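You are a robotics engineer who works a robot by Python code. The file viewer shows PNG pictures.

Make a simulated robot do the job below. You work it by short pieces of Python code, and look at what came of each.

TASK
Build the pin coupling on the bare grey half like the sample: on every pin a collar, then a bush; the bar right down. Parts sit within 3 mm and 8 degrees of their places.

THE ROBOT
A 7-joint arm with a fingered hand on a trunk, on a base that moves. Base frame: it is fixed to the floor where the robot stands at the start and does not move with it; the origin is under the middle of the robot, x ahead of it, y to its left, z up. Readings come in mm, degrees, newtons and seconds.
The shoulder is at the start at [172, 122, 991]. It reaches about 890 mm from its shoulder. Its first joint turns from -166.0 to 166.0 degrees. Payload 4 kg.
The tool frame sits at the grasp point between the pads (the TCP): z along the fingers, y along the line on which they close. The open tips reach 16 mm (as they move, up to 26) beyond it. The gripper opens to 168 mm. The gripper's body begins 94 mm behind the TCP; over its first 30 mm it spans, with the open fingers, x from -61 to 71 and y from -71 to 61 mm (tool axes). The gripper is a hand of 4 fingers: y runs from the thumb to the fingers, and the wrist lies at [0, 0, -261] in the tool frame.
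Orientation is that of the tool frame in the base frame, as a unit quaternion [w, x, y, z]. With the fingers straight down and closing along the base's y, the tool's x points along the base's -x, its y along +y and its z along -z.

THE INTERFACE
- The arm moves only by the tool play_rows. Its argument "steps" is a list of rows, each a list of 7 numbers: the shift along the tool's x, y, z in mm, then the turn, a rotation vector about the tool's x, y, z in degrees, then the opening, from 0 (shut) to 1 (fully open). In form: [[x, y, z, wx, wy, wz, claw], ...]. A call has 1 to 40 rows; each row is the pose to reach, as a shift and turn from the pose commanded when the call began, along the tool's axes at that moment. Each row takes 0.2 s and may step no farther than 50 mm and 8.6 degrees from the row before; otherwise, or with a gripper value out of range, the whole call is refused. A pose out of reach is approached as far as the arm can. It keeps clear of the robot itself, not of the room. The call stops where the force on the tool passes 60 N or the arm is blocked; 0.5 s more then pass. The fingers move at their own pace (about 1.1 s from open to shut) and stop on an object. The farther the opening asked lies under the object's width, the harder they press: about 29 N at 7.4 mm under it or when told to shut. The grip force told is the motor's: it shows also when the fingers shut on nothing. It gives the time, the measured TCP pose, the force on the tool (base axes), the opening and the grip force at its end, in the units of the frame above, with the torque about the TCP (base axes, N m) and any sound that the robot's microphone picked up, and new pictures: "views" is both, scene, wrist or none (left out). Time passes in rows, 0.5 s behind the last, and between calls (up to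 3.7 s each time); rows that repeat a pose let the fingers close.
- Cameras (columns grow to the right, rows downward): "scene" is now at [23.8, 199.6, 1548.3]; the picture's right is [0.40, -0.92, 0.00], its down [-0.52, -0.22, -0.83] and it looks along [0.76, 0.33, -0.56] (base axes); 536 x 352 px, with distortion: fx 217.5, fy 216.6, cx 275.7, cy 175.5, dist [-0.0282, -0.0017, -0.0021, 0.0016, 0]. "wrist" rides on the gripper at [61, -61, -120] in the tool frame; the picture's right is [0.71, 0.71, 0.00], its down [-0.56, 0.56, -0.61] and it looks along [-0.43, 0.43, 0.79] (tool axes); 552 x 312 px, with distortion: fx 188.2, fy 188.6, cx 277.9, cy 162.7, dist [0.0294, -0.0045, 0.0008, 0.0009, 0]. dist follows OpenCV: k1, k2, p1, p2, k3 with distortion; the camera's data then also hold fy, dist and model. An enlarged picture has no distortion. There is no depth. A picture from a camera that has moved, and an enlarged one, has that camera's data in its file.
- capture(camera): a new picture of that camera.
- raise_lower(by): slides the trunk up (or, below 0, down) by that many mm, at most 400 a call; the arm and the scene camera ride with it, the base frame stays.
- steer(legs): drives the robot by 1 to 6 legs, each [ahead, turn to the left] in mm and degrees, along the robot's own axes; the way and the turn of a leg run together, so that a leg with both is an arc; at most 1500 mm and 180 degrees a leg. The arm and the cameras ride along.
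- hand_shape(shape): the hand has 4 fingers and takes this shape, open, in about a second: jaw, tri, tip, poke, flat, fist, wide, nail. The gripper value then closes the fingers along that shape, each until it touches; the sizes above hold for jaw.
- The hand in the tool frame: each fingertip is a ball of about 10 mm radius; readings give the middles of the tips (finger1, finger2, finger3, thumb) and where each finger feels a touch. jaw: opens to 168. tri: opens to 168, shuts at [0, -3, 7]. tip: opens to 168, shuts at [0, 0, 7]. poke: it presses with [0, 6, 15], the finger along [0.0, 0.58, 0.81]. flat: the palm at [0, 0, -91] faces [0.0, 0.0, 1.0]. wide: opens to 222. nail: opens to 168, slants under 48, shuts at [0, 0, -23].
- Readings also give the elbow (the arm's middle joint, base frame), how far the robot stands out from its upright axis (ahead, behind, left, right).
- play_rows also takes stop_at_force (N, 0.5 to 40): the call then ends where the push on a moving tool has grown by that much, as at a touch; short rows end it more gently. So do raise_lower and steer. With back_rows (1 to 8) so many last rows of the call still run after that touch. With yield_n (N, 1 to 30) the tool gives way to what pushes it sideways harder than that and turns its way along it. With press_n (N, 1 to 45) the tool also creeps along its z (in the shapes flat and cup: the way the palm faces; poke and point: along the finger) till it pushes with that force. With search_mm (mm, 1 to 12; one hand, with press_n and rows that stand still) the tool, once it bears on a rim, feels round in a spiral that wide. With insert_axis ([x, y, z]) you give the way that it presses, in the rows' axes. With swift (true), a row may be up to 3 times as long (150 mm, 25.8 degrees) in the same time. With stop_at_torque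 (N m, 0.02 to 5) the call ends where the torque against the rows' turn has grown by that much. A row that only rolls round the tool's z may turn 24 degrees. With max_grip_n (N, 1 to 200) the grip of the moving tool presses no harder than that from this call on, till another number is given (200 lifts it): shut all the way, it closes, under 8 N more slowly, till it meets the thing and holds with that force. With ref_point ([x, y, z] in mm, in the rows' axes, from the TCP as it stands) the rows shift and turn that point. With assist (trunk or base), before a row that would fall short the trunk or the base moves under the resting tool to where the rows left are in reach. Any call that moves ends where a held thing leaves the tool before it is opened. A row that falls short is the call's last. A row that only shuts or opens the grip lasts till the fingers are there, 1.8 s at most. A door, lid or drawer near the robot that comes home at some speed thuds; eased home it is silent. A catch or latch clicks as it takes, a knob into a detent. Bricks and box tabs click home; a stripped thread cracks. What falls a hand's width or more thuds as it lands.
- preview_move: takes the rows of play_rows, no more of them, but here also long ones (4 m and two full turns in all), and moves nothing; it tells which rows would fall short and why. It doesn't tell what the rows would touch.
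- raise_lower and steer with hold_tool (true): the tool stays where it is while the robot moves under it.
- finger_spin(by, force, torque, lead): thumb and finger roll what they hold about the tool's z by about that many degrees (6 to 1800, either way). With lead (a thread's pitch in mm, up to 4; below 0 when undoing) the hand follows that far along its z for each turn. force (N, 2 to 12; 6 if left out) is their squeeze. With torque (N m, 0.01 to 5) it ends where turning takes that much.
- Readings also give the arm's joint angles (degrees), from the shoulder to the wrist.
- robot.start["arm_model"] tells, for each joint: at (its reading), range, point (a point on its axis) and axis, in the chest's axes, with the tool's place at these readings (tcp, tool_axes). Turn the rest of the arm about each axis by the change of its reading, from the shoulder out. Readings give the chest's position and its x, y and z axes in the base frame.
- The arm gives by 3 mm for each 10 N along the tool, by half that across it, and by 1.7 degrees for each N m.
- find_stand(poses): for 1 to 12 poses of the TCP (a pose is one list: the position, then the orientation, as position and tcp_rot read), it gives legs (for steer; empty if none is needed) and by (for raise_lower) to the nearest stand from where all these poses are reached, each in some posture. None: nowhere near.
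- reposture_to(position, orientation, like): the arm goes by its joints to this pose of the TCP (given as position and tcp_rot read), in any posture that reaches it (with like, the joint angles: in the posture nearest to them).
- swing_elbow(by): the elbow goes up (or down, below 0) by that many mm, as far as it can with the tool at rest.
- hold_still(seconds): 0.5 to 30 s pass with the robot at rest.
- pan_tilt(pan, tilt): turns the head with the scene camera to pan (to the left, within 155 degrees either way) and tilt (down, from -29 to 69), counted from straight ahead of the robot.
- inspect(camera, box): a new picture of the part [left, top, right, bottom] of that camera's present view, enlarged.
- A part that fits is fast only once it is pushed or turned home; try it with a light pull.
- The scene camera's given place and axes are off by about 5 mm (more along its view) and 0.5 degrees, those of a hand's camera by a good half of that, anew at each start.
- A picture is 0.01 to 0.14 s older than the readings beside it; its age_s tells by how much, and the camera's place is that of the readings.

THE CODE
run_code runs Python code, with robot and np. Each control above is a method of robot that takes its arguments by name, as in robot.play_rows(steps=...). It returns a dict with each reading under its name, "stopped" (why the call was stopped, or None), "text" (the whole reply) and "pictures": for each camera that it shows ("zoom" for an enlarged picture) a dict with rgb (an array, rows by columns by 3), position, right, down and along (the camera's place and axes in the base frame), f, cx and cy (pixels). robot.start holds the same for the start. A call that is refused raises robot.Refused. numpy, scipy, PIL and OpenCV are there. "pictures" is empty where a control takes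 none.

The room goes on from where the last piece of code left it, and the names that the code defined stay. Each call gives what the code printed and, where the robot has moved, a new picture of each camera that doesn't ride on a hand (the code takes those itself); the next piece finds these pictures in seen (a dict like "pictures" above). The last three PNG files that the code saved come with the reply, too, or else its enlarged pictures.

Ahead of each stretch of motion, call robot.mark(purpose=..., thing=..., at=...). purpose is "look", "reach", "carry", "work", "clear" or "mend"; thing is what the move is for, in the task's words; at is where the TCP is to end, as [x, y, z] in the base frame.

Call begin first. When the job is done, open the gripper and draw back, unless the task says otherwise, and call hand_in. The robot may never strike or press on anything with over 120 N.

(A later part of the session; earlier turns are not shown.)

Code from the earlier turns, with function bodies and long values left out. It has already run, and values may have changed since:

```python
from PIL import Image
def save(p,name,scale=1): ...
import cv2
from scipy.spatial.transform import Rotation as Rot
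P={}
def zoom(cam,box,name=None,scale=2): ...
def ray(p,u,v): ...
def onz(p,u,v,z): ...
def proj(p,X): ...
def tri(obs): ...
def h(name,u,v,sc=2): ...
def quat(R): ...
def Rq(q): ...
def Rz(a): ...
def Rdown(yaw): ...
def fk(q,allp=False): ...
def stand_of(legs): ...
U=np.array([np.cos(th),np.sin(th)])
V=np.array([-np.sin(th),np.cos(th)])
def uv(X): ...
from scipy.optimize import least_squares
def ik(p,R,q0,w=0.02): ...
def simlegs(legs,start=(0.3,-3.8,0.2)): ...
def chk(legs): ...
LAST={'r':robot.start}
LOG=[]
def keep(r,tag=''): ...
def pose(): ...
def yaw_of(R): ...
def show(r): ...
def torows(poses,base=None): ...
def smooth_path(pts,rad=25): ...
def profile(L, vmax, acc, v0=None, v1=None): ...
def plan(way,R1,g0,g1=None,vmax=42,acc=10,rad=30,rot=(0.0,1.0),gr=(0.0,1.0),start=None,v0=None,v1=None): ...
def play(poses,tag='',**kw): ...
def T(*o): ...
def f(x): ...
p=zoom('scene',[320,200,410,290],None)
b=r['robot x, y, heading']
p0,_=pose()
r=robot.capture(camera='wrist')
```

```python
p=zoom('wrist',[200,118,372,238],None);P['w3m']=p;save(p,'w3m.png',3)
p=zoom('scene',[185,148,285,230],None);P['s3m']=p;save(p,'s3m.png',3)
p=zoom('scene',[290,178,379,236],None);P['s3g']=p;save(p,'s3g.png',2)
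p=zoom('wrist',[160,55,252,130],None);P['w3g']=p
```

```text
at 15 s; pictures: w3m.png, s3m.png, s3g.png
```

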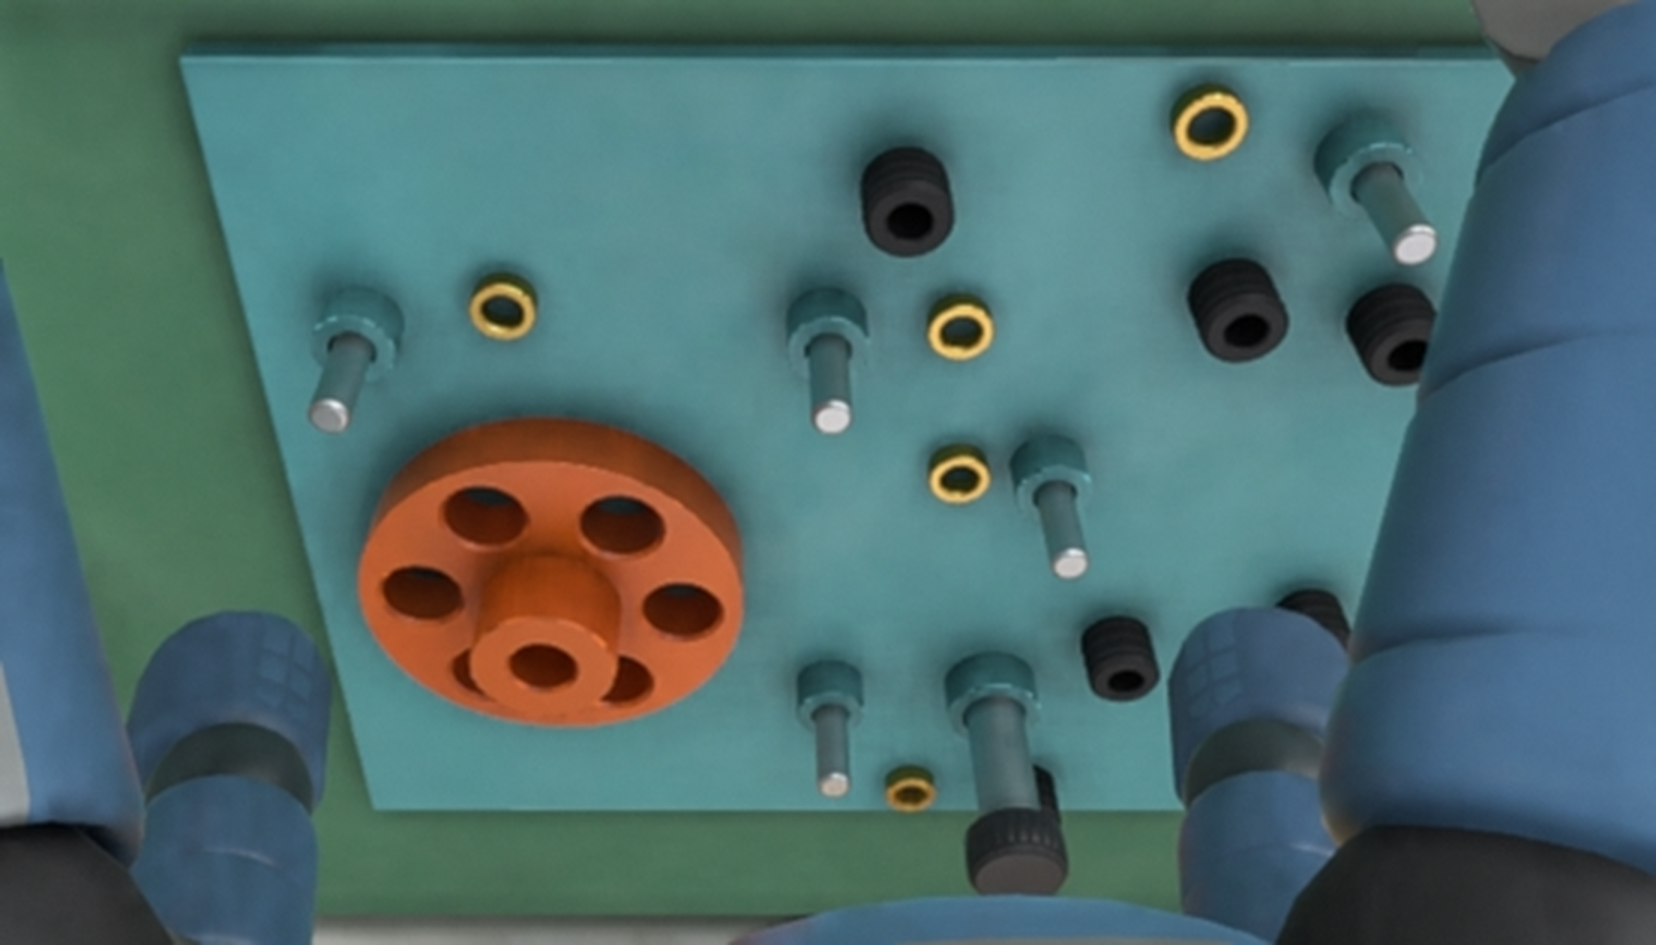

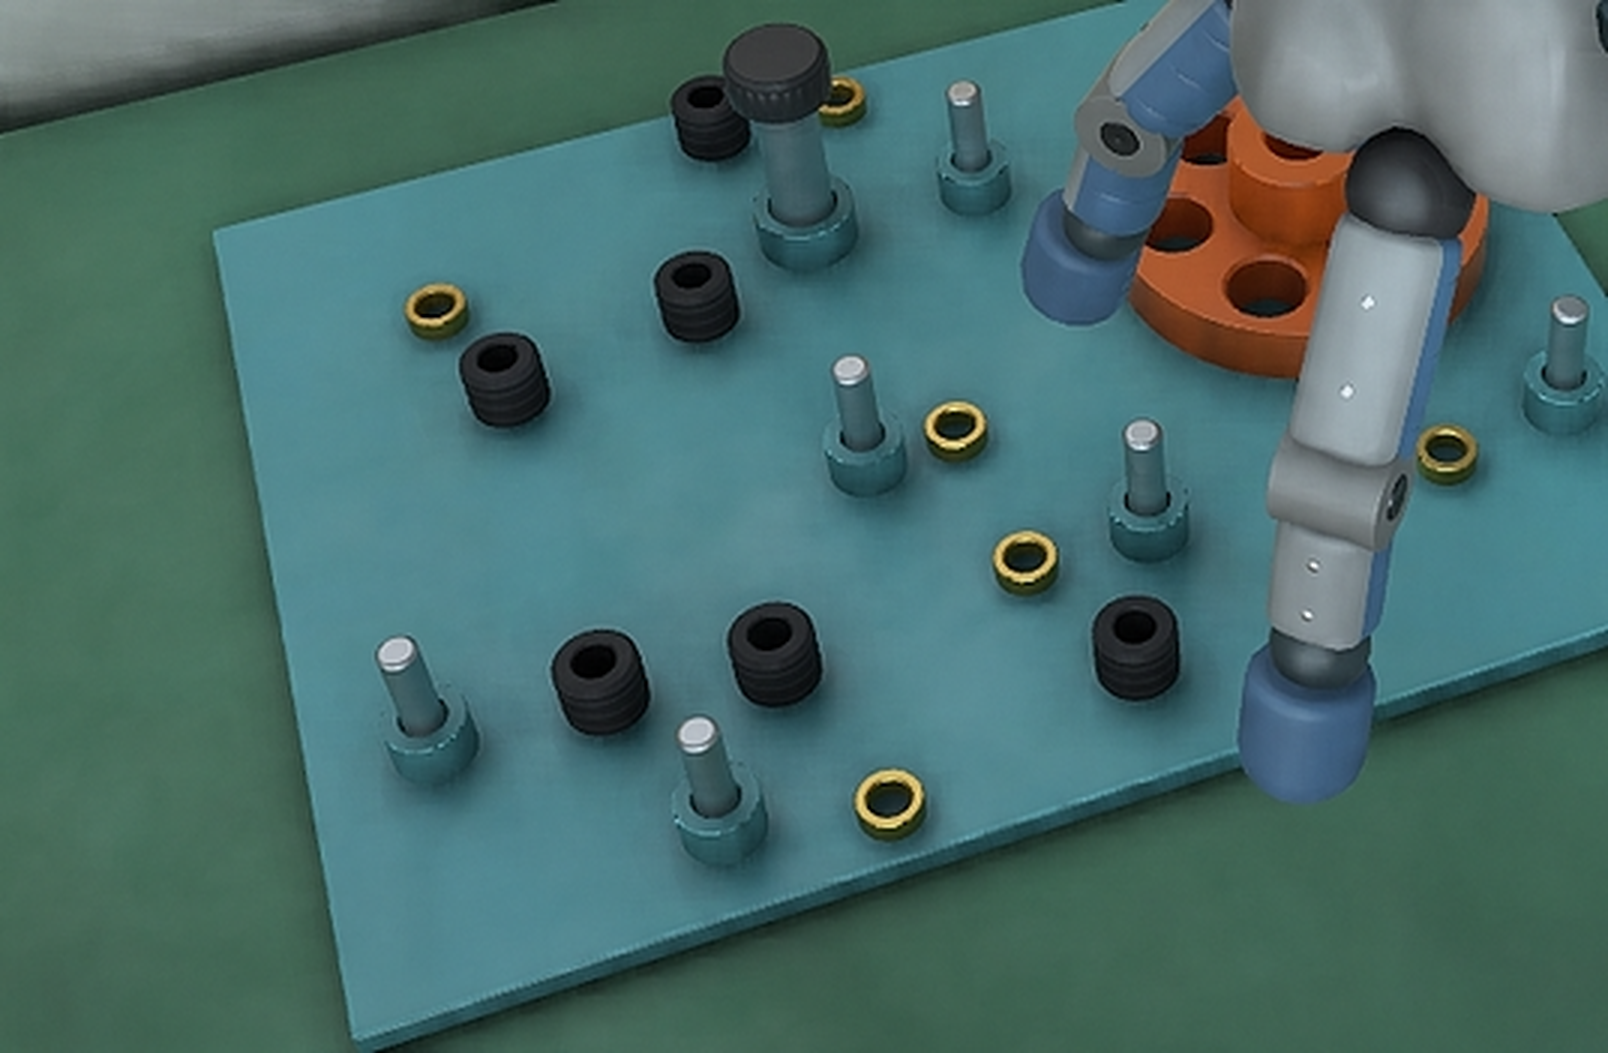

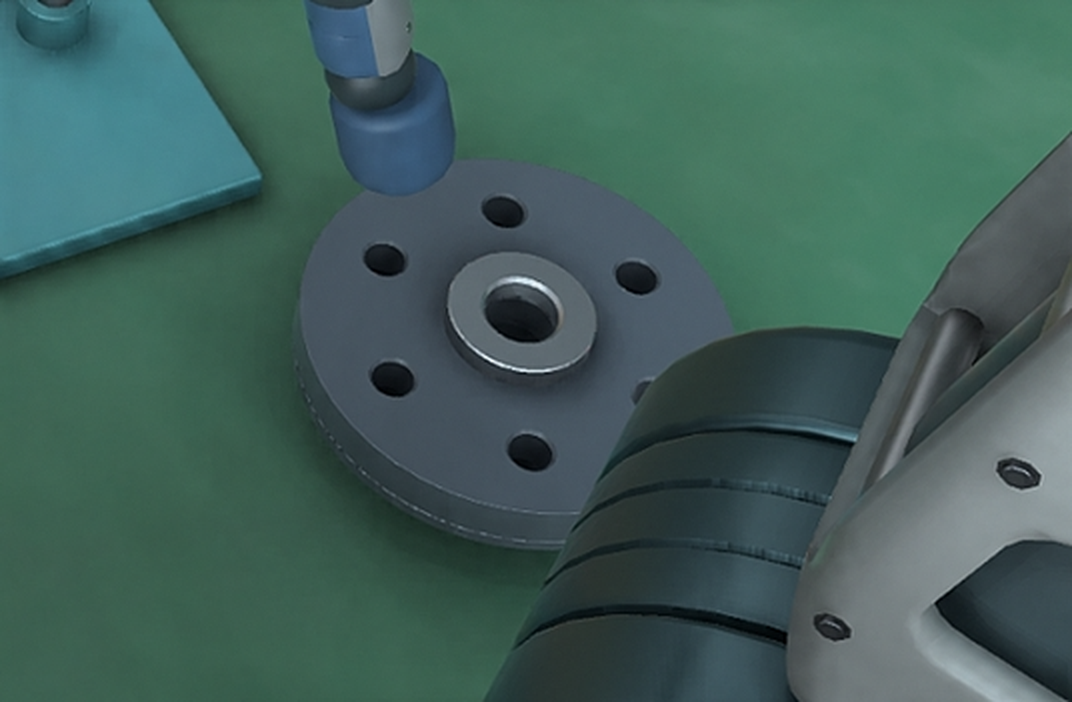

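```python
OBS=[] # (view, picture, point, u, v, sigma px)
def add(pic,sc,sig=0.5,view=None,**pts):
    for k,(u,v) in pts.items(): OBS.append((view or pic[:2],pic,k,(u+.5)/sc-.5,(v+.5)/sc-.5,sig))
add('s0b',2,p1=(308,349),p2=(453,468),p3=(686,301),p4=(857,414),p5=(868,168),c1=(468,187),c2=(566,583),c3=(748,479),c4=(752,381),c5=(798,157),b1=(482,224),b2=(631,222),b3=(429,416),b4=(546,446),b5=(788,544),mFL=(368,102),mNL=(167,577),bar=(738,89))
add('s0a',2,p6=(761,440),c6=(619,519),oh=(608,240),mFR=(791,152),o1=(534,346),o2=(651,367),o3=(714,315),o6=(489,277))
add('s0g',2,h1=(423,350),h2=(567,365),h4=(627,580),mNR=(369,264))
add('w0a',2,h1=(528,479),h2=(327,420),h3=(183,286),h4=(260,208),h5=(487,279),h6=(611,415),hc=(371,372))
add('w0b',2,p6=(408,370),oh=(556,537),mFR=(410,520),mNR=(393,98))
add('s1g',2,h1=(387,208),h2=(540,224),h3=(649,344),h4=(601,458),h5=(434,439),h6=(331,311),hc=(496,310),mNR=(333,107))
add('w1g',2,h1=(626,487),h2=(424,527),h3=(302,426),h4=(386,269),h5=(608,221),hc=(521,409))
add('w1m',2,p1=(829,279),p2=(705,214),p3=(425,401),c2=(521,147),mNL=(921,47),mFL=(609,477),b4=(541,252),b3=(655,249),b1=(559,411),b2=(416,443),bar=(390,581))
add('w2r',2,p3=(907,409),p4=(729,305),p5=(730,566),p6=(351,301),c2=(1012,93),c3=(827,234),c4=(826,340),c5=(789,566),c6=(482,217),b5=(788,161),b4=(1039,239),b2=(952,485),oh=(511,479),mNR=(244,35),mFR=(380,574),o1=(572,374),o2=(468,367),o3=(418,421),o6=(617,434))
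add('w2l',2,p2=(746,188),b3=(748,257))
add('w2g',2,h6=(486,332),h1=(446,476))
add('s2l',2,p1=(338,304),p2=(479,456),p3=(670,317),p4=(850,471),p5=(822,203),c1=(437,142),c2=(565,571),c3=(722,493),c4=(713,389),b1=(461,188),b2=(592,208),b3=(435,376),b4=(543,428),b5=(782,582),b6=(649,118),bar=(715,119),mFL=(342,42),mNL=(208,484))
add('w3m',3,p2=(1414,244),p3=(1070,564),p4=(832,417),p5=(833,784),p6=(328,415),c2=(1211,126),c3=(961,331),c4=(959,480),c5=(910,794),c6=(502,311),b5=(910,220),b4=(1247,329),b2=(1126,680),oh=(543,665),mNR=(180,58),mFR=(374,809),o1=(622,525),o2=(485,516),o3=(421,593),o6=(683,610))
add('s3m',3,p1=(396,652),p2=(697,733),p3=(850,368),p4=(1142,433),p5=(963,93),p6=(1570,308),c1=(436,304),c2=(890,797),c3=(1025,556),c4=(955,423),c6=(1447,448),b1=(498,358),b2=(691,275),b3=(593,661),b4=(769,633),b5=(1134,626),b6=(705,97),bar=(775,56),mFL=(214,233),mNL=(355,1037),o1=(1266,288))
add('s3g',2,h1=(385,259),h2=(503,211),h3=(636,277),h5=(530,452),h6=(392,378),hc=(522,310),mNR=(261,178))
def camR(p):
    M=np.stack([p['right'],p['down'],p['along']],1);u_,_,vt=np.linalg.svd(M);return u_@vt
def corrected(p,c,e=None):
    R=camR(p);t=np.array(p['position'],float)
    if e is not None:
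        t=t+e[:3];R=Rot.from_rotvec(np.radians(e[3:])).as_matrix()@R
    t=t+R@c[:3];R=R@Rot.from_rotvec(np.radians(c[3:])).as_matrix()
    q=dict(p);q['position']=t;q['right'],q['down'],q['along']=R[:,0],R[:,1],R[:,2];return q
def bundle(verbose=True):
    views=sorted({o[0] for o in OBS});names=sorted({o[2] for o in OBS})
    X0=[]
    for n in names:
        oo=[(P[o[1]],o[3],o[4]) for o in OBS if o[2]==n];X0.append(tri(oo)[0])
    nv=len(views);x0=np.r_[np.zeros(12+6*nv),np.ravel(X0)]
    groups={}
    for o in OBS: groups.setdefault((o[0],o[1]),[]).append(o)
    def unpack(x): return x[:6],x[6:12],dict(zip(views,x[12:12+6*nv].reshape(-1,6))),dict(zip(names,x[12+6*nv:].reshape(-1,3)))
    def f(x):
        cw,cs,E,X=unpack(x);res=[]
        for (vw,pic),oo in groups.items():
            q=corrected(P[pic],cw if vw[0]=='w' else cs,E[vw])
            res.append(((proj(q,[X[o[2]] for o in oo])-[[o[3],o[4]] for o in oo])/np.array([o[5] for o in oo])[:,None]).ravel())
        res+= [cw/[2,2,2.5,.25,.25,.25],cs/[4,4,6,.4,.4,.4]]
        for vw in views: res.append(E[vw]/([.8,.8,.8,.17,.17,.17] if vw[0]=='w' else [2,2,1.5,.2,.2,.25]))
        for pre in ('p','c','b','h','o','m'):
            z=np.array([X[n][2] for n in names if n[0]==pre and (n[1].isdigit() or pre=='m')]);res.append((z-z.mean())/0.2)
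        return np.concatenate(res)
    s=least_squares(f,x0,loss='soft_l1',f_scale=2);cw,cs,E,X=unpack(s.x)
    if verbose:
        np.set_printoptions(precision=2,suppress=True)
        print('cw',cw,'cs',cs,'rms',np.sqrt(np.mean(s.fun**2)))
        for vw in views: print(vw,E[vw])
        for n in names: print(n,X[n],uv(X[n])[:2])
        C=np.linalg.inv(s.jac.T@s.jac);print('sd',np.sqrt(np.diag(C))[:12],np.sqrt(np.diag(C))[-3:])
    return cw,cs,E,X
CW,CS,E,X=bundle()
```

```text
cw [ 0.36 -0.3  -0.78  0.2   0.24  0.09] cs [-1.28 -0.6   5.05  0.17 -0.15 -0.16] rms 0.5163541166190796
s0 [-0.1   0.09  0.43  0.01 -0.01  0.03]
s1 [ 1.29  0.44  0.59 -0.    0.08 -0.01]
s2 [-0.59 -0.81 -0.96 -0.02 -0.01  0.02]
s3 [ 0.22  0.54 -0.21 -0.03 -0.1   0.05]
w0 [-0.28  0.04 -0.29  0.11  0.07  0.04]
w1 [-0.23  0.17 -0.01  0.03  0.07 -0.04]
w2 [ 0.42 -0.3   0.25 -0.03 -0.   -0.02]
w3 [-0.02  0.04  0.09 -0.03  0.03  0.05]
b1 [799.33 559.23 910.14] [905.28 363.51]
b2 [828.2  497.92 910.12] [919.5  297.25]
b3 [671.52 524.95 910.2 ] [773.02 359.09]
b4 [674.3  473.83 910.1 ] [764.15 308.66]
b5 [660.89 367.18 910.19] [726.91 207.83]
b6 [917.35 493.81 910.16] [1005.4   273.04]
bar [864.56 461.68 969.87] [946.7  253.72]
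c1 [840.58 585.24 896.26] [951.35 379.49]
c2 [620.33 442.45 896.29] [704.47 290.33]
c3 [703.32 397.4  896.26] [775.08 227.65]
c4 [761.52 415.68 896.26] [835.92 232.26]
c5 [927.54 448.95 896.27] [1005.16  227.04]
c6 [728.09 260.77 896.3 ] [768.25  88.96]
h1 [608.4  145.67 920.43] [625.59   3.98]
h2 [620.86 103.56 920.28] [628.18 -39.85]
h3 [590.55  71.72 920.32] [591.44 -64.  ]
h4 [547.59  82.09 920.44] [551.95 -44.16]
h5 [535.33 124.28 920.38] [549.56  -0.29]
h6 [565.79 156.15 920.3 ] [586.46  23.84]
hc [578.04 113.75 928.67] [588.78 -20.23]
mFL [896.31 666.75 888.4 ] [1024.1   446.25]
mFR [997.87 241.15 888.32] [1026.56    8.71]
mNL [568.87 589.17 888.25] [687.6 444.9]
mNR [669.25 164.29 888.3 ] [689.07   8.33]
o1 [793.62 310.12 910.82] [843.25 122.17]
o2 [799.79 266.28 910.81] [839.33  78.08]
o3 [840.45 249.62 910.83] [875.16  52.63]
o6 [828.07 336.95 910.82] [882.89 140.5 ]
oh [834.47 293.64 938.44] [879.31  96.87]
p1 [662.71 574.53 935.6 ] [775.68 409.38]
p2 [622.18 490.36 935.65] [717.13 336.58]
p3 [753.82 444.5  935.57] [834.95 262.08]
p4 [714.1  358.2  935.64] [776.7  187.02]
p5 [877.26 402.46 935.62] [945.65 193.15]
p6 [746.14 219.33 935.62] [776.44  44.51]
sd [1.41 1.61 2.15 0.13 0.14 0.14 1.86 2.23 2.28 0.16 0.18 0.15] [2.7  2.31 2.56]
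at 15 s; pictures: none, as the robot has not moved
```

```python
def cam(pic):
    vw=pic[:2] if pic[:2] in E else None
    return corrected(P[pic],CW if pic[0]=='w' else CS,E[vw] if vw else None)
def rect(q,c,half=20,ppm=8,rings=(),grid=True):
    n=int(2*half*ppm);g=(np.arange(n)-(n-1)/2)/ppm
    # up = +x, left = +y
    XX=np.stack(np.broadcast_arrays(c[0]-g[:,None],c[1]-g[None,:],c[2]+0*g[None,:]),-1).reshape(-1,3)
    m=proj(q,XX).reshape(n,n,2).astype(np.float32)
    im=cv2.remap(np.asarray(q['rgb']).astype(np.uint8),m[...,0],m[...,1],cv2.INTER_CUBIC)
    for r_ in rings:
        for a in range(0,360,15):
            cv2.circle(im,(int(round((n-1)/2+r_*ppm*np.cos(np.radians(a)))),int(round((n-1)/2+r_*ppm*np.sin(np.radians(a))))),1,(255,0,0),-1)
    if grid: cv2.drawMarker(im,(n//2,n//2),(0,255,0),0,8)
    return im
def tile(ims,cols,name):
    H=max(i.shape[0] for i in ims);W=max(i.shape[1] for i in ims);rows=(len(ims)+cols-1)//cols
    o=np.zeros((rows*H,cols*W,3),np.uint8)
    for k,i in enumerate(ims): o[k//cols*H:k//cols*H+i.shape[0],k%cols*W:k%cols*W+i.shape[1]]=i
    Image.fromarray(o).save(name)
ims=[rect(cam('w2r'),X['p4'],20,10,(5,)),rect(cam('w2r'),X['c2'],20,10,(6,9)),rect(cam('w2r'),X['b5'],20,10,(6,12)),rect(cam('w1g'),X['h5'],20,10,(5.5,7)),
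     rect(cam('s3m'),X['p2'],20,10,(5,)),rect(cam('s3m'),X['c2'],20,10,(6,9)),rect(cam('s3m'),X['b5'],20,10,(6,12)),rect(cam('w1g'),X['hc'],20,10,(9.5,11)),
     rect(cam('w2r'),X['o1'],20,10,(13,14)),rect(cam('w2r'),X['oh'],20,10,(9.5,11)),rect(cam('s3m'),X['bar'],20,10,(16,)),rect(cam('s3m'),np.r_[X['bar'][:2],903],20,10,(9,16))]
tile(ims,4,'a.png')
ims=[rect(cam('w2r'),np.r_[X['oh'][:2],X['o1'][2]],80,4,(44,68)),rect(cam('w1g'),np.r_[X['hc'][:2],X['h1'][2]],80,4,(44,68))]
tile(ims,2,'b.png')
```

```text
at 15 s; pictures: a.png, b.png
```

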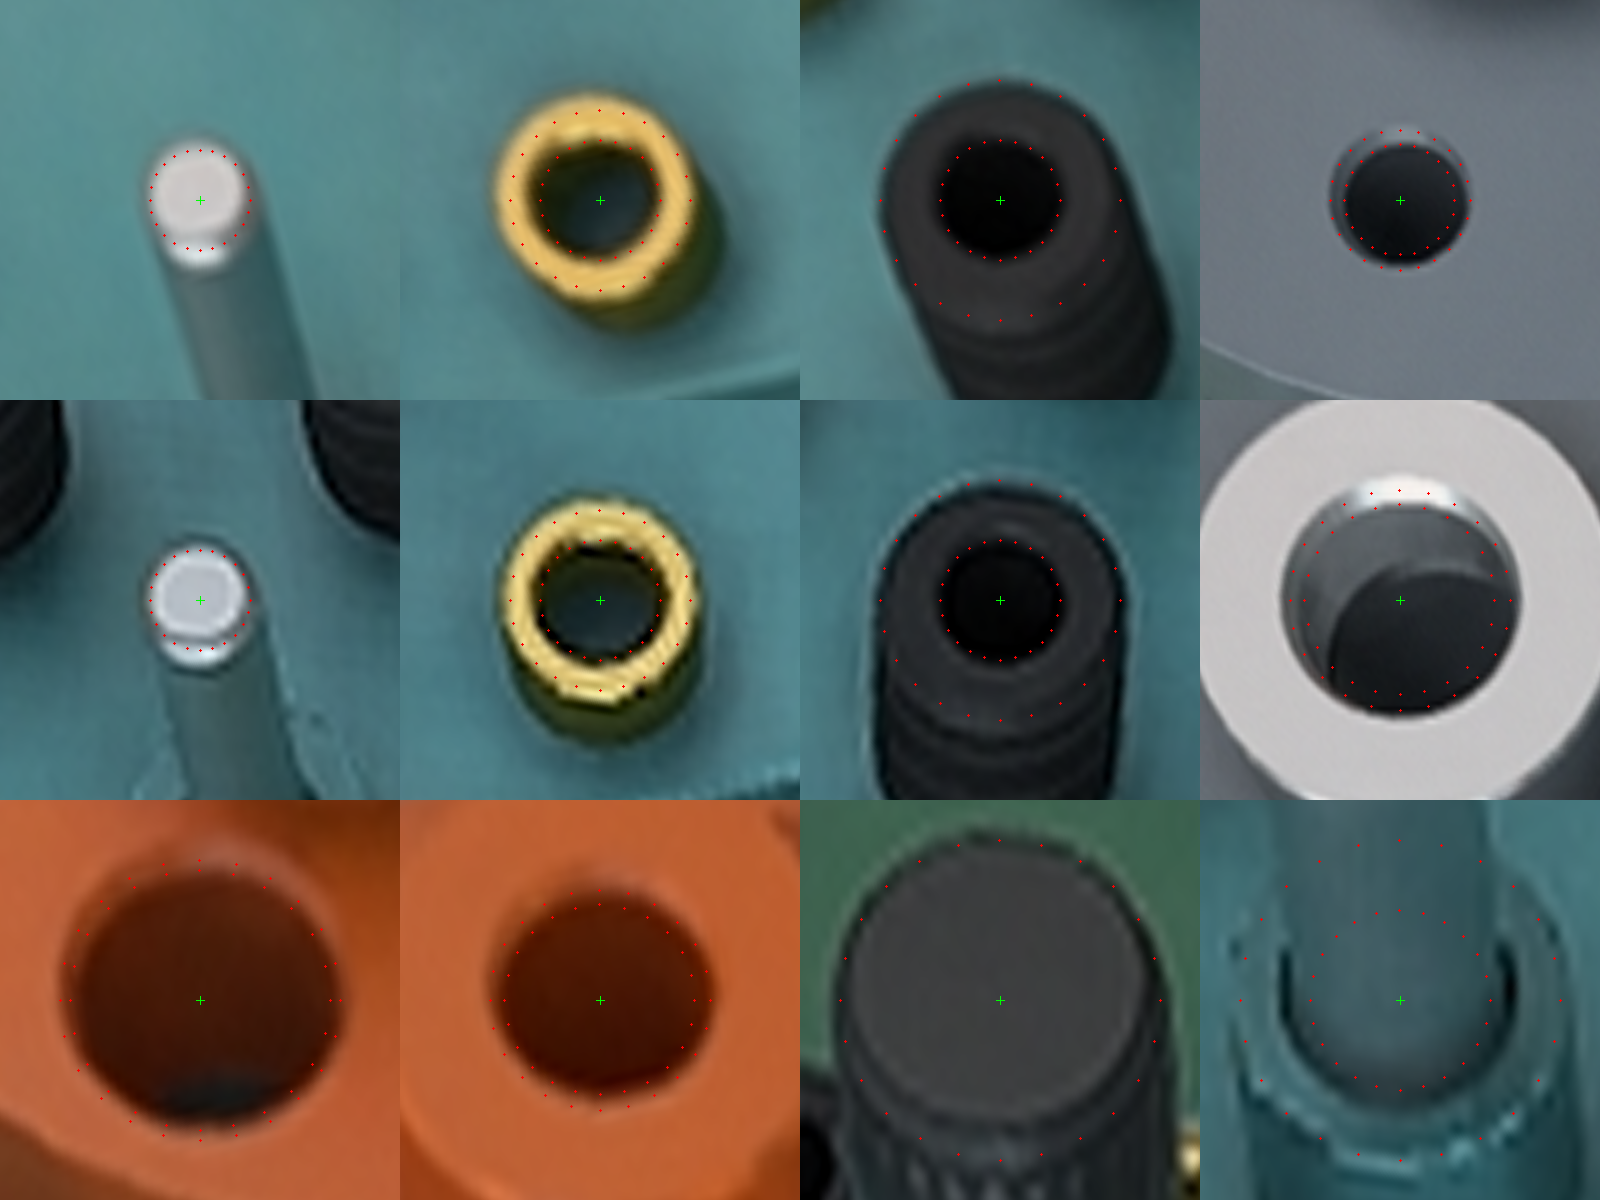

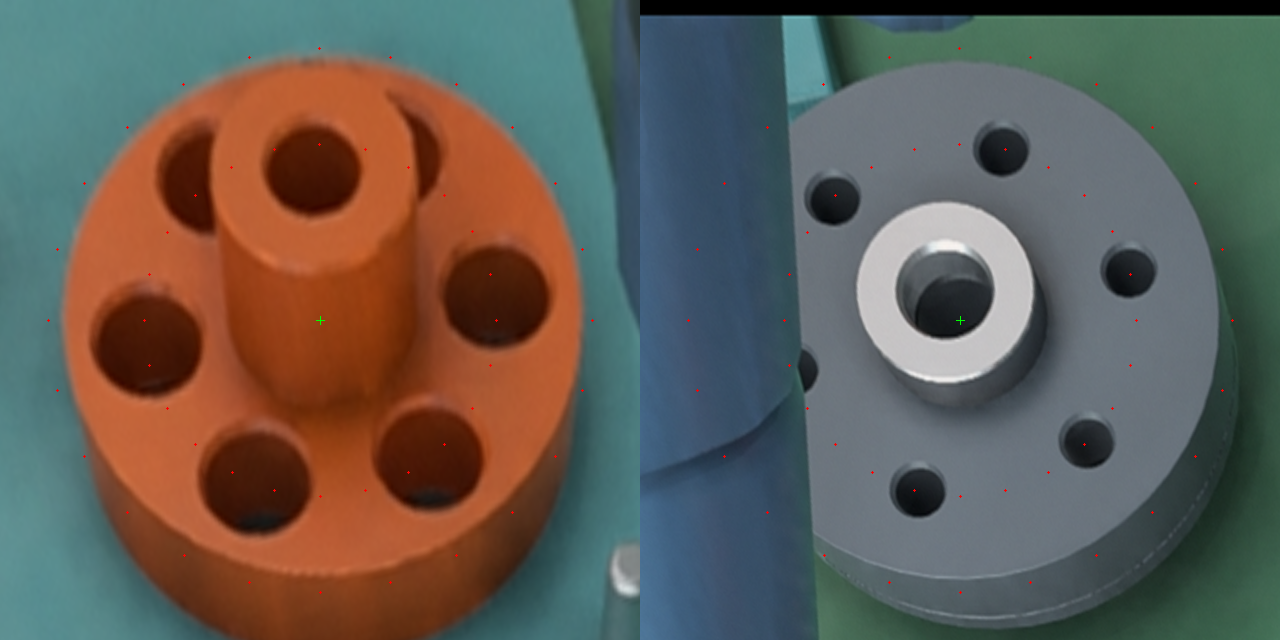

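```python
CMD=[*pose()]
def rebase(r,pred,K=0.35,Kz=None):
    p,R=np.array(r['position'],float),Rq(r['tcp_rot'])
    k=np.array([K,K,K if Kz is None else Kz]);d=p-pred[0];dr=Rot.from_matrix(R@pred[1].T).as_rotvec()
    if np.linalg.norm(d[:2])>3.5: k[:2]=1
    if abs(d[2])>3.5: k[2]=1
    CMD[0]=pred[0]+k*d;CMD[1]=Rot.from_rotvec(dr*(K if np.linalg.norm(dr)<0.025 else 1)).as_matrix()@pred[1]
    return d,np.degrees(dr)
GR=[1.0]
def go(poses,tag='',K=0.35,**kw):
    r=keep(robot.play_rows(steps=torows(poses,base=CMD),**kw),tag);show(r)
    loose=r['stopped'] is not None or 'press_n' in kw
    d,dr=rebase(r,poses[-1][:2],K,1 if loose else None);GR[0]=poses[-1][2]
    print('   meas-cmd',d,dr,'tips',r['fingertips'])
    return r
def mv(way,R1,g1=None,**kw): return plan(way,R1,GR[0],g1,start=CMD,**kw)
def G(w): return w/168.
def mark(purpose,thing,at): robot.mark(purpose=purpose,thing=thing,at=[float(round(x,1)) for x in at])
t=np.r_[X['p4'][:2],972]
mark('reach','pin',np.r_[t[:2],939])
ps=mv([np.r_[t[:2],1030],t],Rdown(13),G(36),rad=60,rot=(0,.8),gr=(0,.7))
print(len(ps),robot.preview_move(steps=torows(ps,base=CMD))['text'])
r=go(ps,'hover p4')
r=robot.capture(camera='wrist');P['w4']=r['pictures']['wrist'];save(P['w4'],'w4.png',2)
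p=zoom('scene',[195,140,295,230],None);P['s4a']=p;save(p,'s4a.png',2)
```

```text
10 every row is in reach
fingertips at the last pose, as now bent (base frame): [[624.0, 337.0, 966.0], [693.0, 449.0, 966.0], [805.0, 379.0, 967.0], [735.0, 268.0, 967.0]]
t 17.5 pos [713.4, 357.8, 975.0] yaw 13.0 tilt [-0.09, -0.24] F [0.5, -0.1, 0.2] M [-0.02, -0.01, 0.0] w 38.1 gf 0.1 stop None
   meas-cmd [-0.7 -0.4  3. ] [-0.24  0.09 -0.03] tips [[25.7, 1.1, 5.1], [-0.2, 25.8, 4.9], [-25.9, 0.4, 4.5], [-0.2, -23.0, 4.6]]
at 18 s; pictures: scene, w4.png, s4a.png
```

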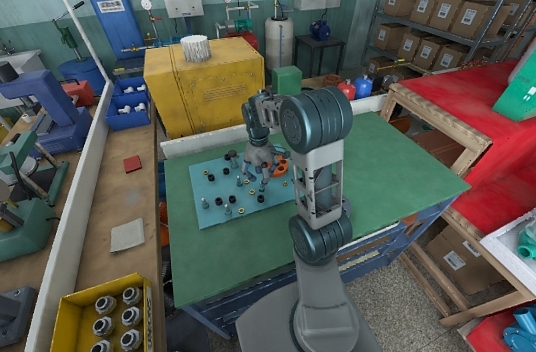

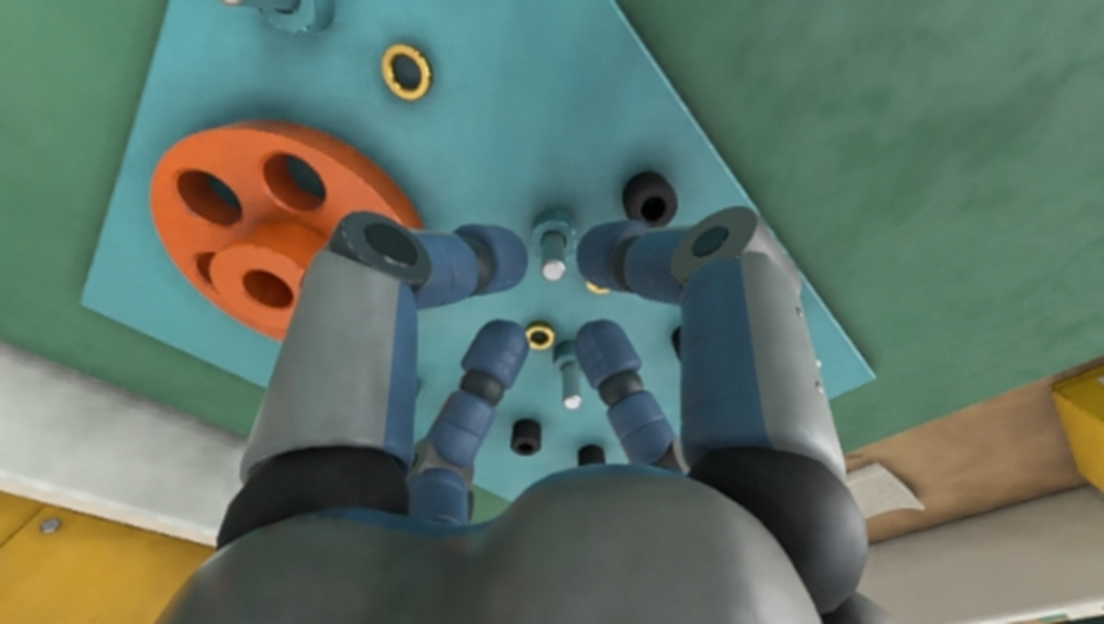

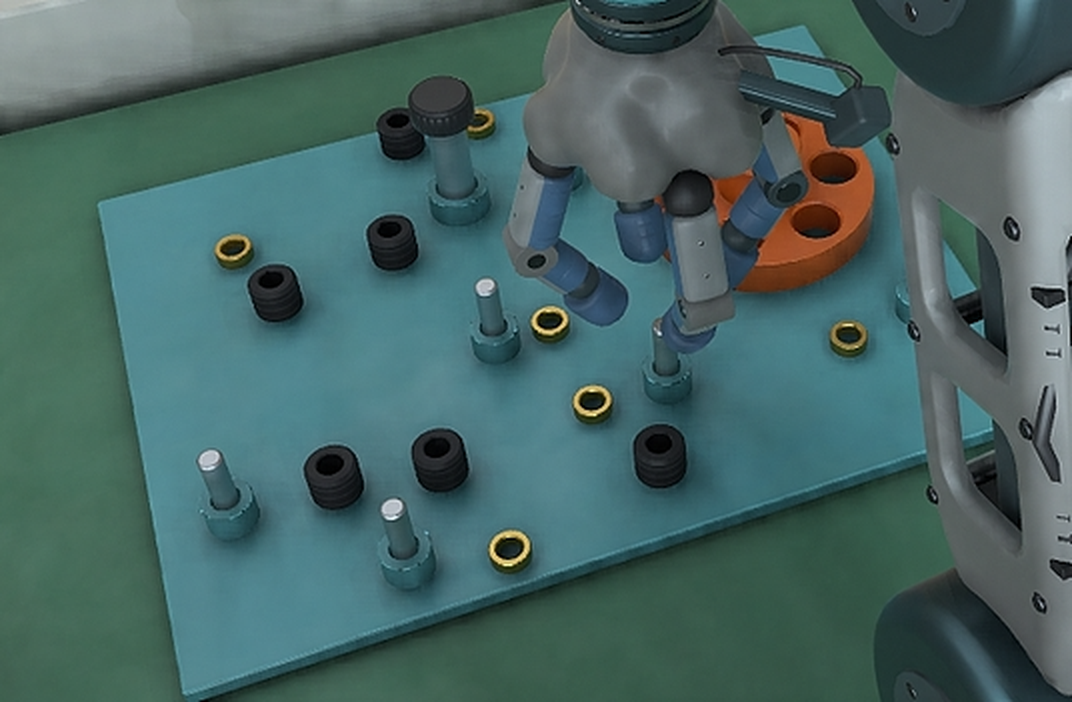

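```python
p=zoom('wrist',[226,92,326,212],None);P['w4a']=p;save(p,'w4a.png',3);print(p['f'],p['position'],P['w4']['position'])
p=zoom('wrist',[30,10,230,170],None);P['w4b']=p;save(p,'w4b.png',3)
p=zoom('wrist',[240,80,450,240],None);P['w4c']=p;save(p,'w4c.png',3)
r=robot.capture(camera='wrist');print(r.keys())
print(LAST['r']['joint angles'],LAST['r']['elbow'],LAST['r']['trunk travel left (down, up)'])
```

```text
495.7 [ 667.4  284.  1095. ] [ 667.4  284.  1095. ]
dict_keys(['stopped', 'text', 'taken', 'pictures'])
[18.8, -24.6, 9.3, 113.2, 0.3, 57.5, -84.3] [466.8, 277.0, 1359.0] [-590.0, 0.0]
at 18 s; pictures: w4a.png, w4b.png, w4c.png
```

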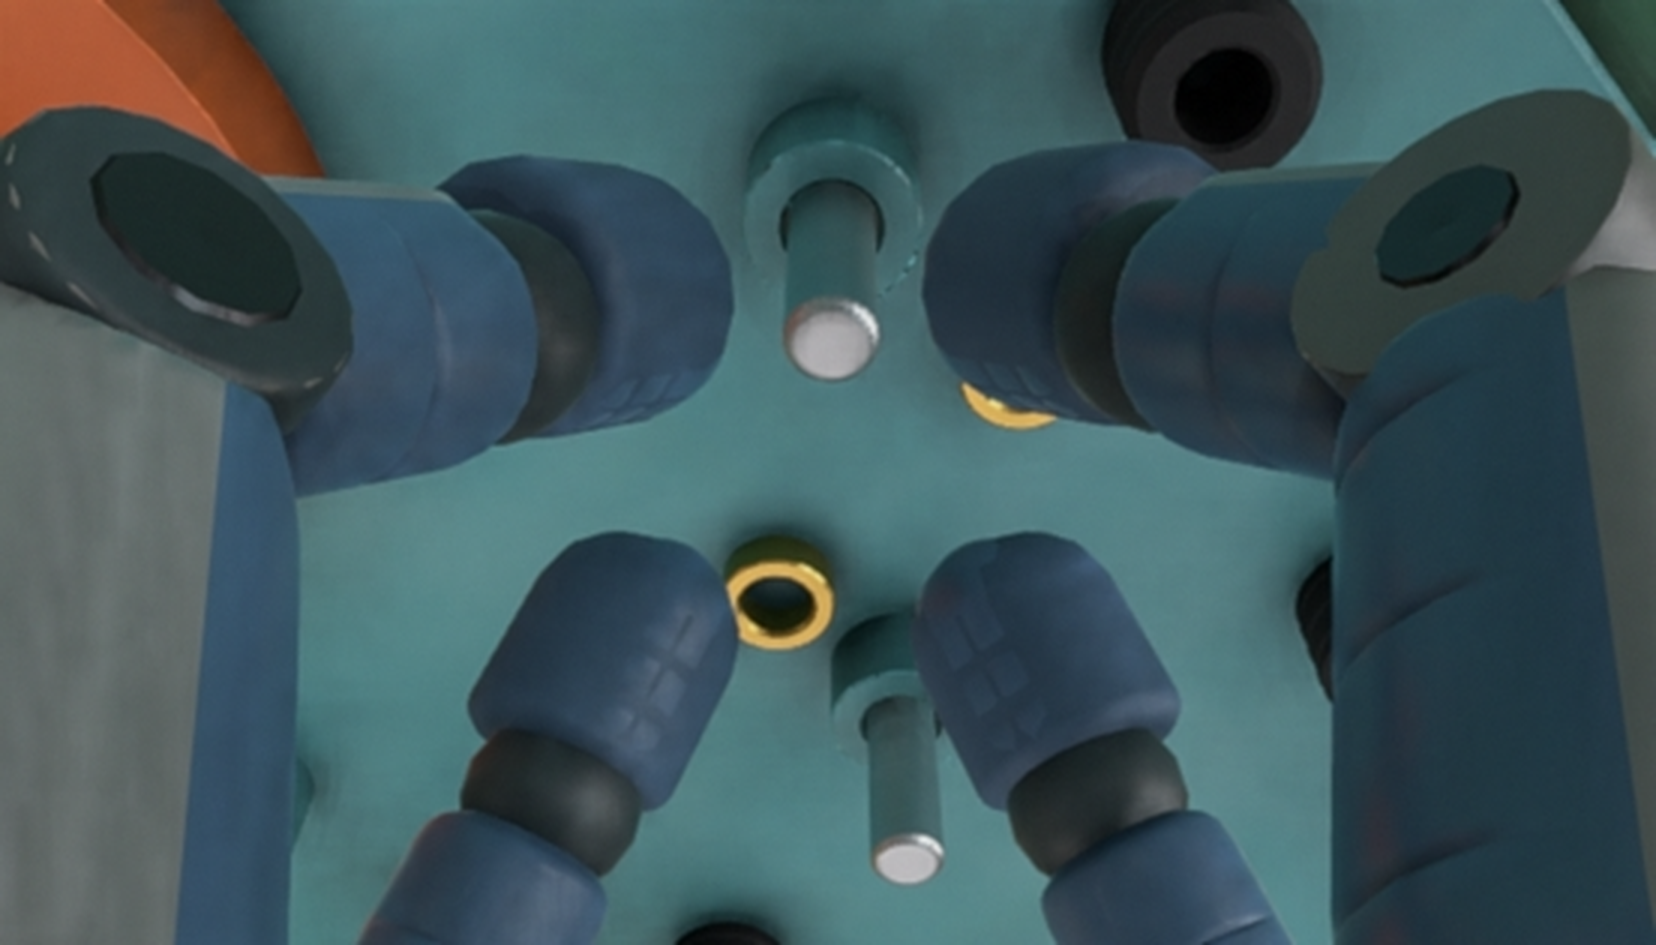

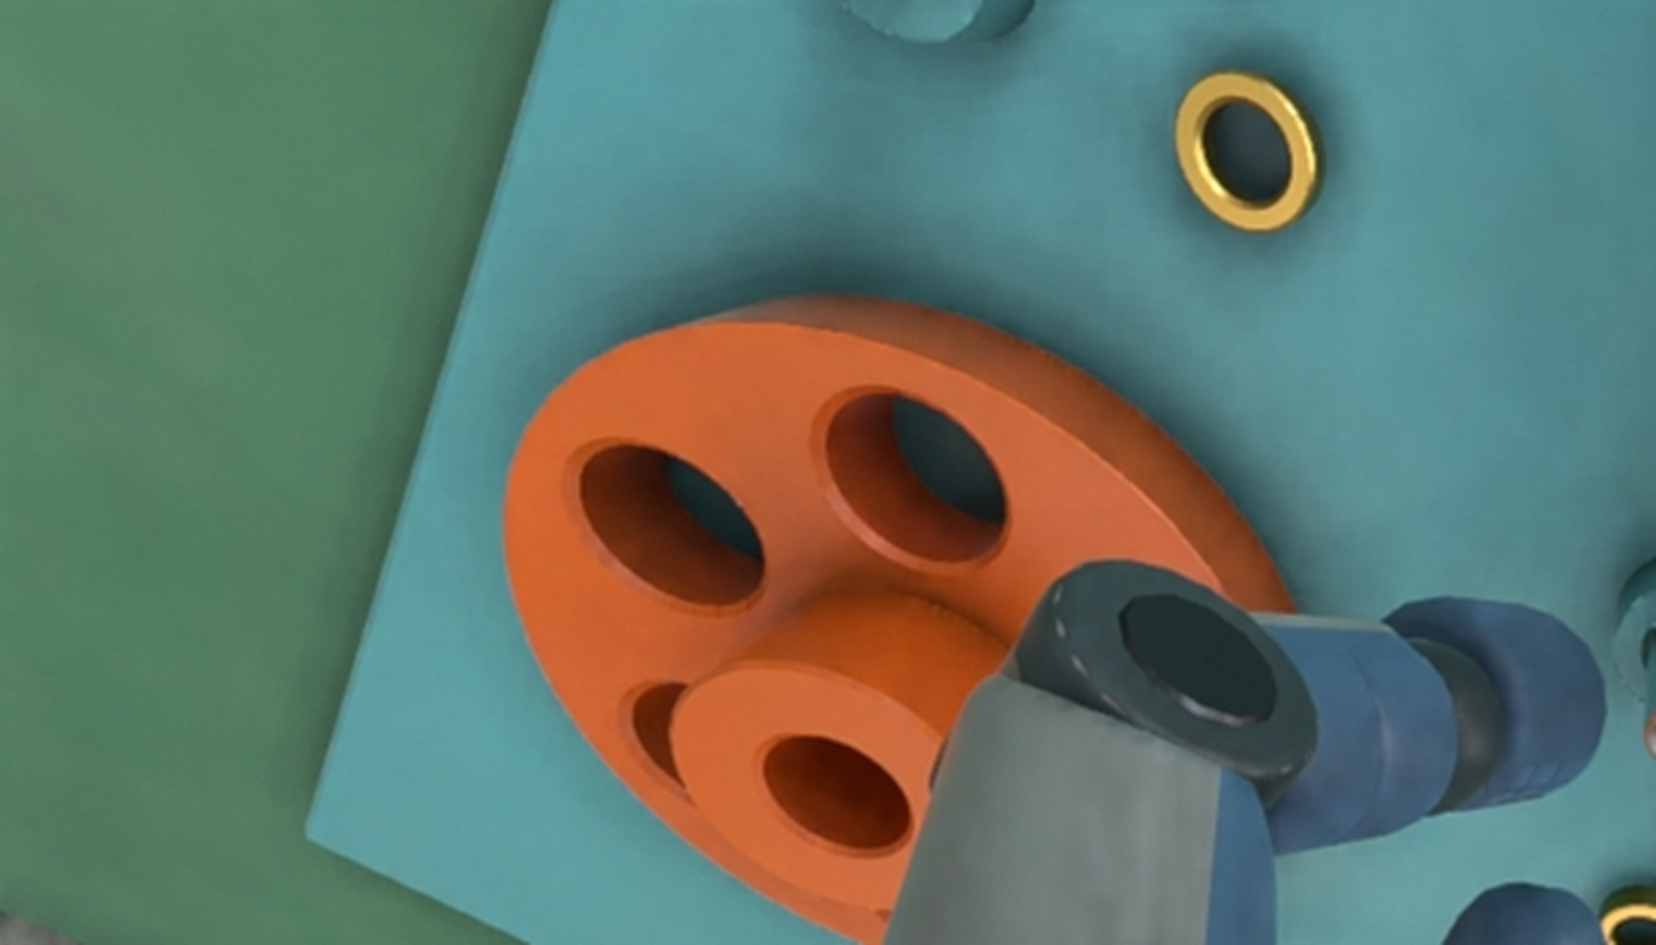

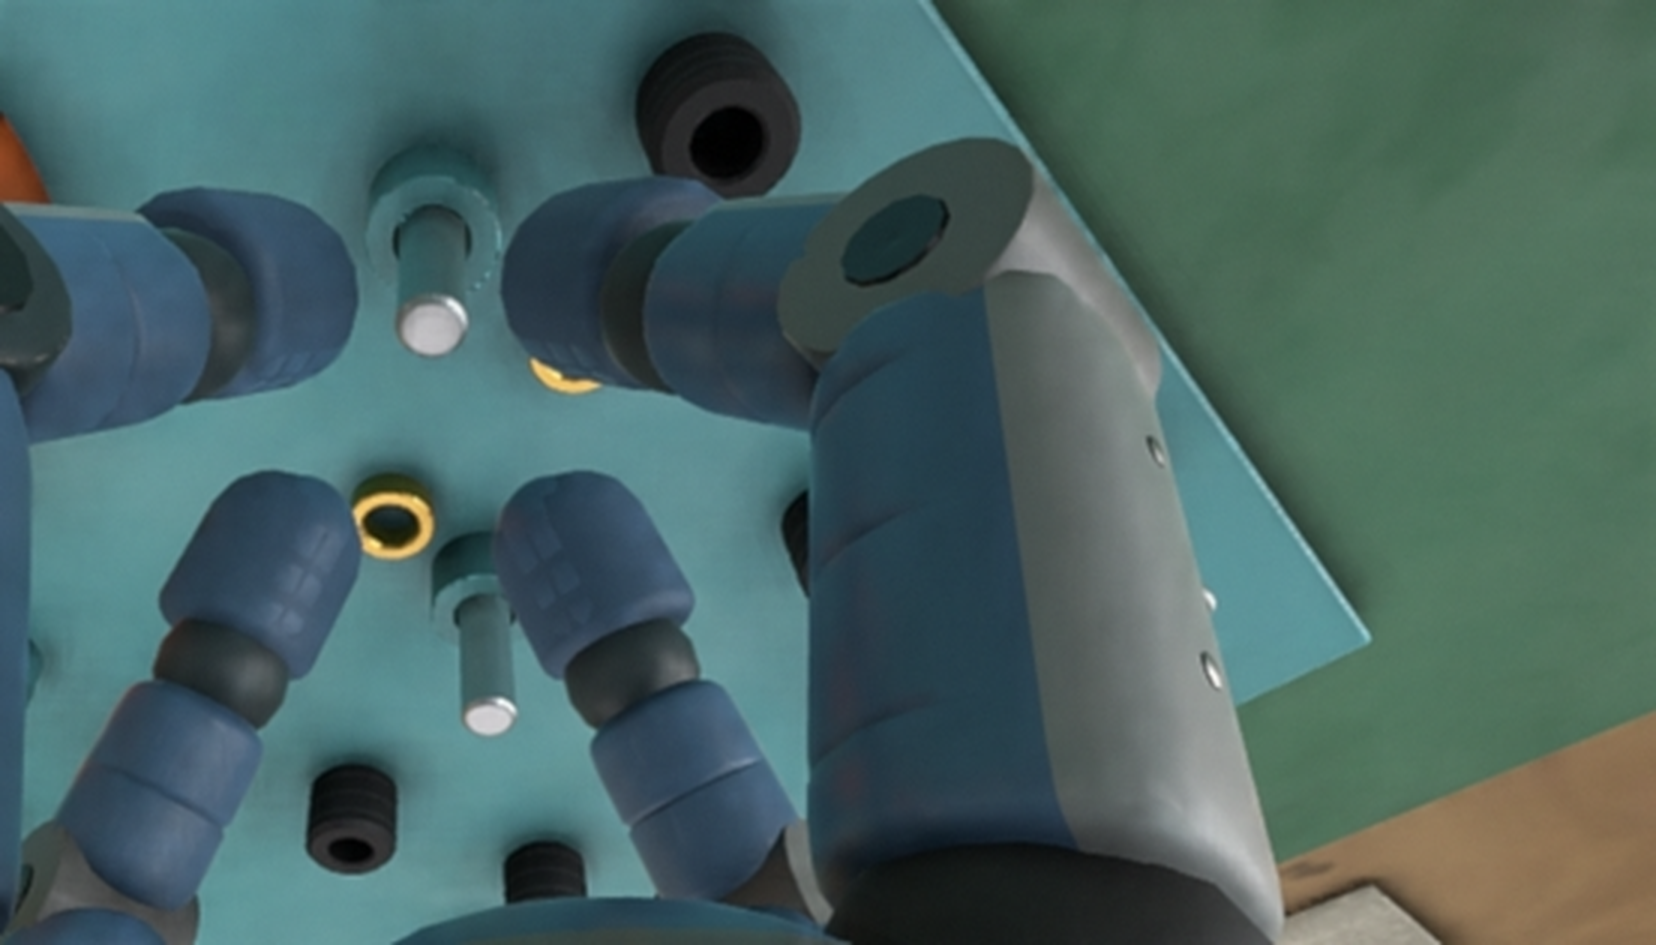

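```python
add('w4a',3,p4=(832,340),p3=(908,860),c4=(778,604),b5=(1224,95))
add('w4b',3,c6=(1246,151),mFR=(305,834),o2=(912,476),o3=(665,527),oh=(835,793))
add('w4c',3,mNL=(1371,638),b2=(351,850))
CW,CS,E,X=bundle()
CAMT=np.array([61,-61,-120.]);
def toolpose_of(p):
    # tool pose that goes with a wrist picture's reported camera
    R=camR(p)@RTC.T;return np.array(p['position'])-R@CAMT,R
RTC=Rq(LAST['r']['tcp_rot']).T@camR(P['w4']);print(RTC, Rq(LAST['r']['tcp_rot']).T@(P['w4']['position']-np.array(LAST['r']['position'])))
RTC0=Rq(robot.start['tcp_rot']).T@camR(robot.start['pictures']['wrist']);print(RTC0, Rq(robot.start['tcp_rot']).T@(robot.start['pictures']['wrist']['position']-np.array(robot.start['position'])))
```

```text
cw [ 0.57 -0.38 -0.72  0.16  0.28  0.11] cs [-1.04 -0.89  4.33  0.2  -0.21 -0.14] rms 0.5419692539215739
s0 [-0.11  0.17  0.22 -0.   -0.02  0.02]
s1 [ 1.38  0.5   0.52 -0.    0.08 -0.02]
s2 [-0.75 -0.91 -0.65  0.01 -0.03  0.03]
s3 [ 0.26  0.35 -0.17 -0.01 -0.07  0.07]
w0 [-0.13 -0.03 -0.05  0.07  0.07  0.07]
w1 [-0.34  0.25 -0.02  0.01  0.06 -0.06]
w2 [ 0.47 -0.33  0.47 -0.02 -0.01  0.  ]
w3 [ 0.05  0.06  0.29 -0.02  0.01  0.06]
w4 [-0.15  0.01 -0.71  0.03  0.04 -0.05]
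b1 [800.08 560.39 910.18] [906.27 364.47]
b2 [828.95 499.01 910.17] [920.48 298.14]
b3 [672.02 525.95 910.23] [773.74 359.95]
b4 [674.78 474.75 910.14] [764.83 309.45]
b5 [661.27 367.86 910.23] [727.43 208.41]
b6 [918.24 494.93 910.2 ] [1006.52  273.93]
bar [865.24 462.62 970.07] [947.58 254.47]
c1 [841.25 586.43 896.44] [952.27 380.5 ]
c2 [620.66 443.24 896.43] [704.97 291.03]
c3 [703.69 398.22 896.43] [775.64 228.36]
c4 [761.74 416.58 896.49] [836.33 233.09]
c5 [928.3  449.98 896.45] [1006.13  227.87]
c6 [728.48 261.62 896.46] [768.82  89.7 ]
h1 [608.79 146.2  920.37] [626.08   4.41]
h2 [621.26 104.07 920.22] [628.68 -39.45]
h3 [590.91  72.2  920.26] [591.9  -63.61]
h4 [547.9   82.55 920.39] [552.35 -43.78]
h5 [535.62 124.76 920.34] [549.96   0.12]
h6 [566.14 156.66 920.24] [586.91  24.26]
hc [578.38 114.24 928.62] [589.22 -19.82]
mFL [897.62 668.42 888.11] [1025.76  447.58]
mFR [998.87 242.13 887.98] [1027.75    9.43]
mNL [569.62 590.5  887.88] [688.63 446.03]
mNR [669.91 164.84 887.99] [689.83   8.71]
o1 [794.5  310.91 910.59] [844.3  122.75]
o2 [800.73 266.68 910.6 ] [840.33  78.25]
o3 [841.9  250.3  910.57] [876.72  52.97]
o6 [829.07 337.83 910.59] [884.07 141.13]
oh [836.1  294.26 937.88] [881.04  97.1 ]
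p1 [663.16 575.53 935.77] [776.35 410.25]
p2 [622.5  491.18 935.83] [717.63 337.31]
p3 [754.26 445.42 935.81] [835.58 262.88]
p4 [714.32 359.   935.91] [777.1  187.76]
p5 [877.88 403.35 935.81] [946.45 193.89]
p6 [746.45 220.02 935.78] [776.89  45.11]
sd [1.07 1.44 1.87 0.1  0.11 0.12 1.7  2.14 2.05 0.14 0.15 0.14] [1.48 1.46 2.27]
[[ 0.71 -0.55 -0.44]
 [ 0.71  0.56  0.44]
 [ 0.   -0.62  0.79]] [  61.68  -62.04 -119.62]
[[ 0.71 -0.56 -0.43]
 [ 0.71  0.56  0.43]
 [ 0.   -0.61  0.79]] [  60.86  -59.96 -121.34]
at 18 s; pictures: none, as the robot has not moved
```

```python
np.set_printoptions(precision=3,suppress=True)
rd={'w0':robot.start,'w1':[l for t_,l in LOG if t_=='raise'][0],'w2':[l for t_,l in LOG if t_=='drive'][0],'w3':[l for t_,l in LOG if t_=='pan'][0],'w4':LAST['r']}
P['w0']=robot.start['pictures']['wrist']
a=np.array([-61,61,0.]);zc=np.array([-0.43,0.43,0.79]);zc/=np.linalg.norm(zc);xc=np.array([1,1,0])/2**.5;RN=np.stack([xc,np.cross(zc,xc),zc],1)
for k,r_ in rd.items():
    R=Rq(r_['tcp_rot']);M=R.T@camR(P[k])
    print(k,R.T@(P[k]['position']-np.array(r_['position'])),Rot.from_matrix(M@RN.T).as_rotvec(degrees=True))
for i in range(3):
    q=robot.capture(camera='wrist')['pictures']['wrist'];print(q['position'],q['right'],q['along'],q['age_s'])
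print(P['w4']['position'],P['w4']['right'],P['w4']['along'],CMD[0])
```

```text
w0 [  60.858  -59.958 -121.342] [ 0.006 -0.174  0.138]
w1 [  60.011  -60.063 -119.714] [-0.352 -0.239 -0.083]
w2 [  62.02   -60.22  -120.217] [-0.122 -0.122  0.064]
w3 [  61.207  -60.697 -120.884] [-0.323 -0.272  0.009]
w4 [  61.684  -62.04  -119.618] [-0.286 -0.394 -0.131]
[ 667.4  284.  1095. ] [-0.849  0.528 -0.002] [ 0.325  0.52  -0.79 ] 0.048
[ 667.4  284.  1095. ] [-0.849  0.528 -0.002] [ 0.325  0.52  -0.79 ] 0.048
[ 667.4  284.  1095. ] [-0.849  0.528 -0.002] [ 0.325  0.52  -0.79 ] 0.048
[ 667.4  284.  1095. ] [-0.849  0.528 -0.002] [ 0.325  0.52  -0.79 ] [713.857 358.057 973.05 ]
at 18 s; pictures: none, as the robot has not moved
```

```python
np.set_printoptions(precision=2,suppress=True)
CAMT=np.array([61.15,-60.6,-120.35]);RTC=Rot.from_rotvec([-0.21,-0.24,0.0],degrees=True).as_matrix()@RN
def toolcam(p):
    q=dict(p);q['position']=CAMT.copy();q['right'],q['down'],q['along']=RTC[:,0],RTC[:,1],RTC[:,2];return corrected(q,CW)
def actual(p,e=None):
    q=corrected(p,np.zeros(6),e);return toolpose_of(q)
pa,Ra=actual(P['w4'],E['w4']);print(pa,yaw_of(Ra),'pin in tool',Ra.T@(X['p4']-pa))
print('axis px',(proj(toolcam(P['w4a']),[[0,0,z] for z in (0,7,38)])+.5)*3-.5)
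```

```text
[713.13 356.63 973.8 ] 13.053304083363244 pin in tool [-1.71  2.11 37.89]
axis px [[827.57 504.2 ]
 [827.85 464.73]
 [828.88 319.33]]
at 18 s; pictures: none, as the robot has not moved
```

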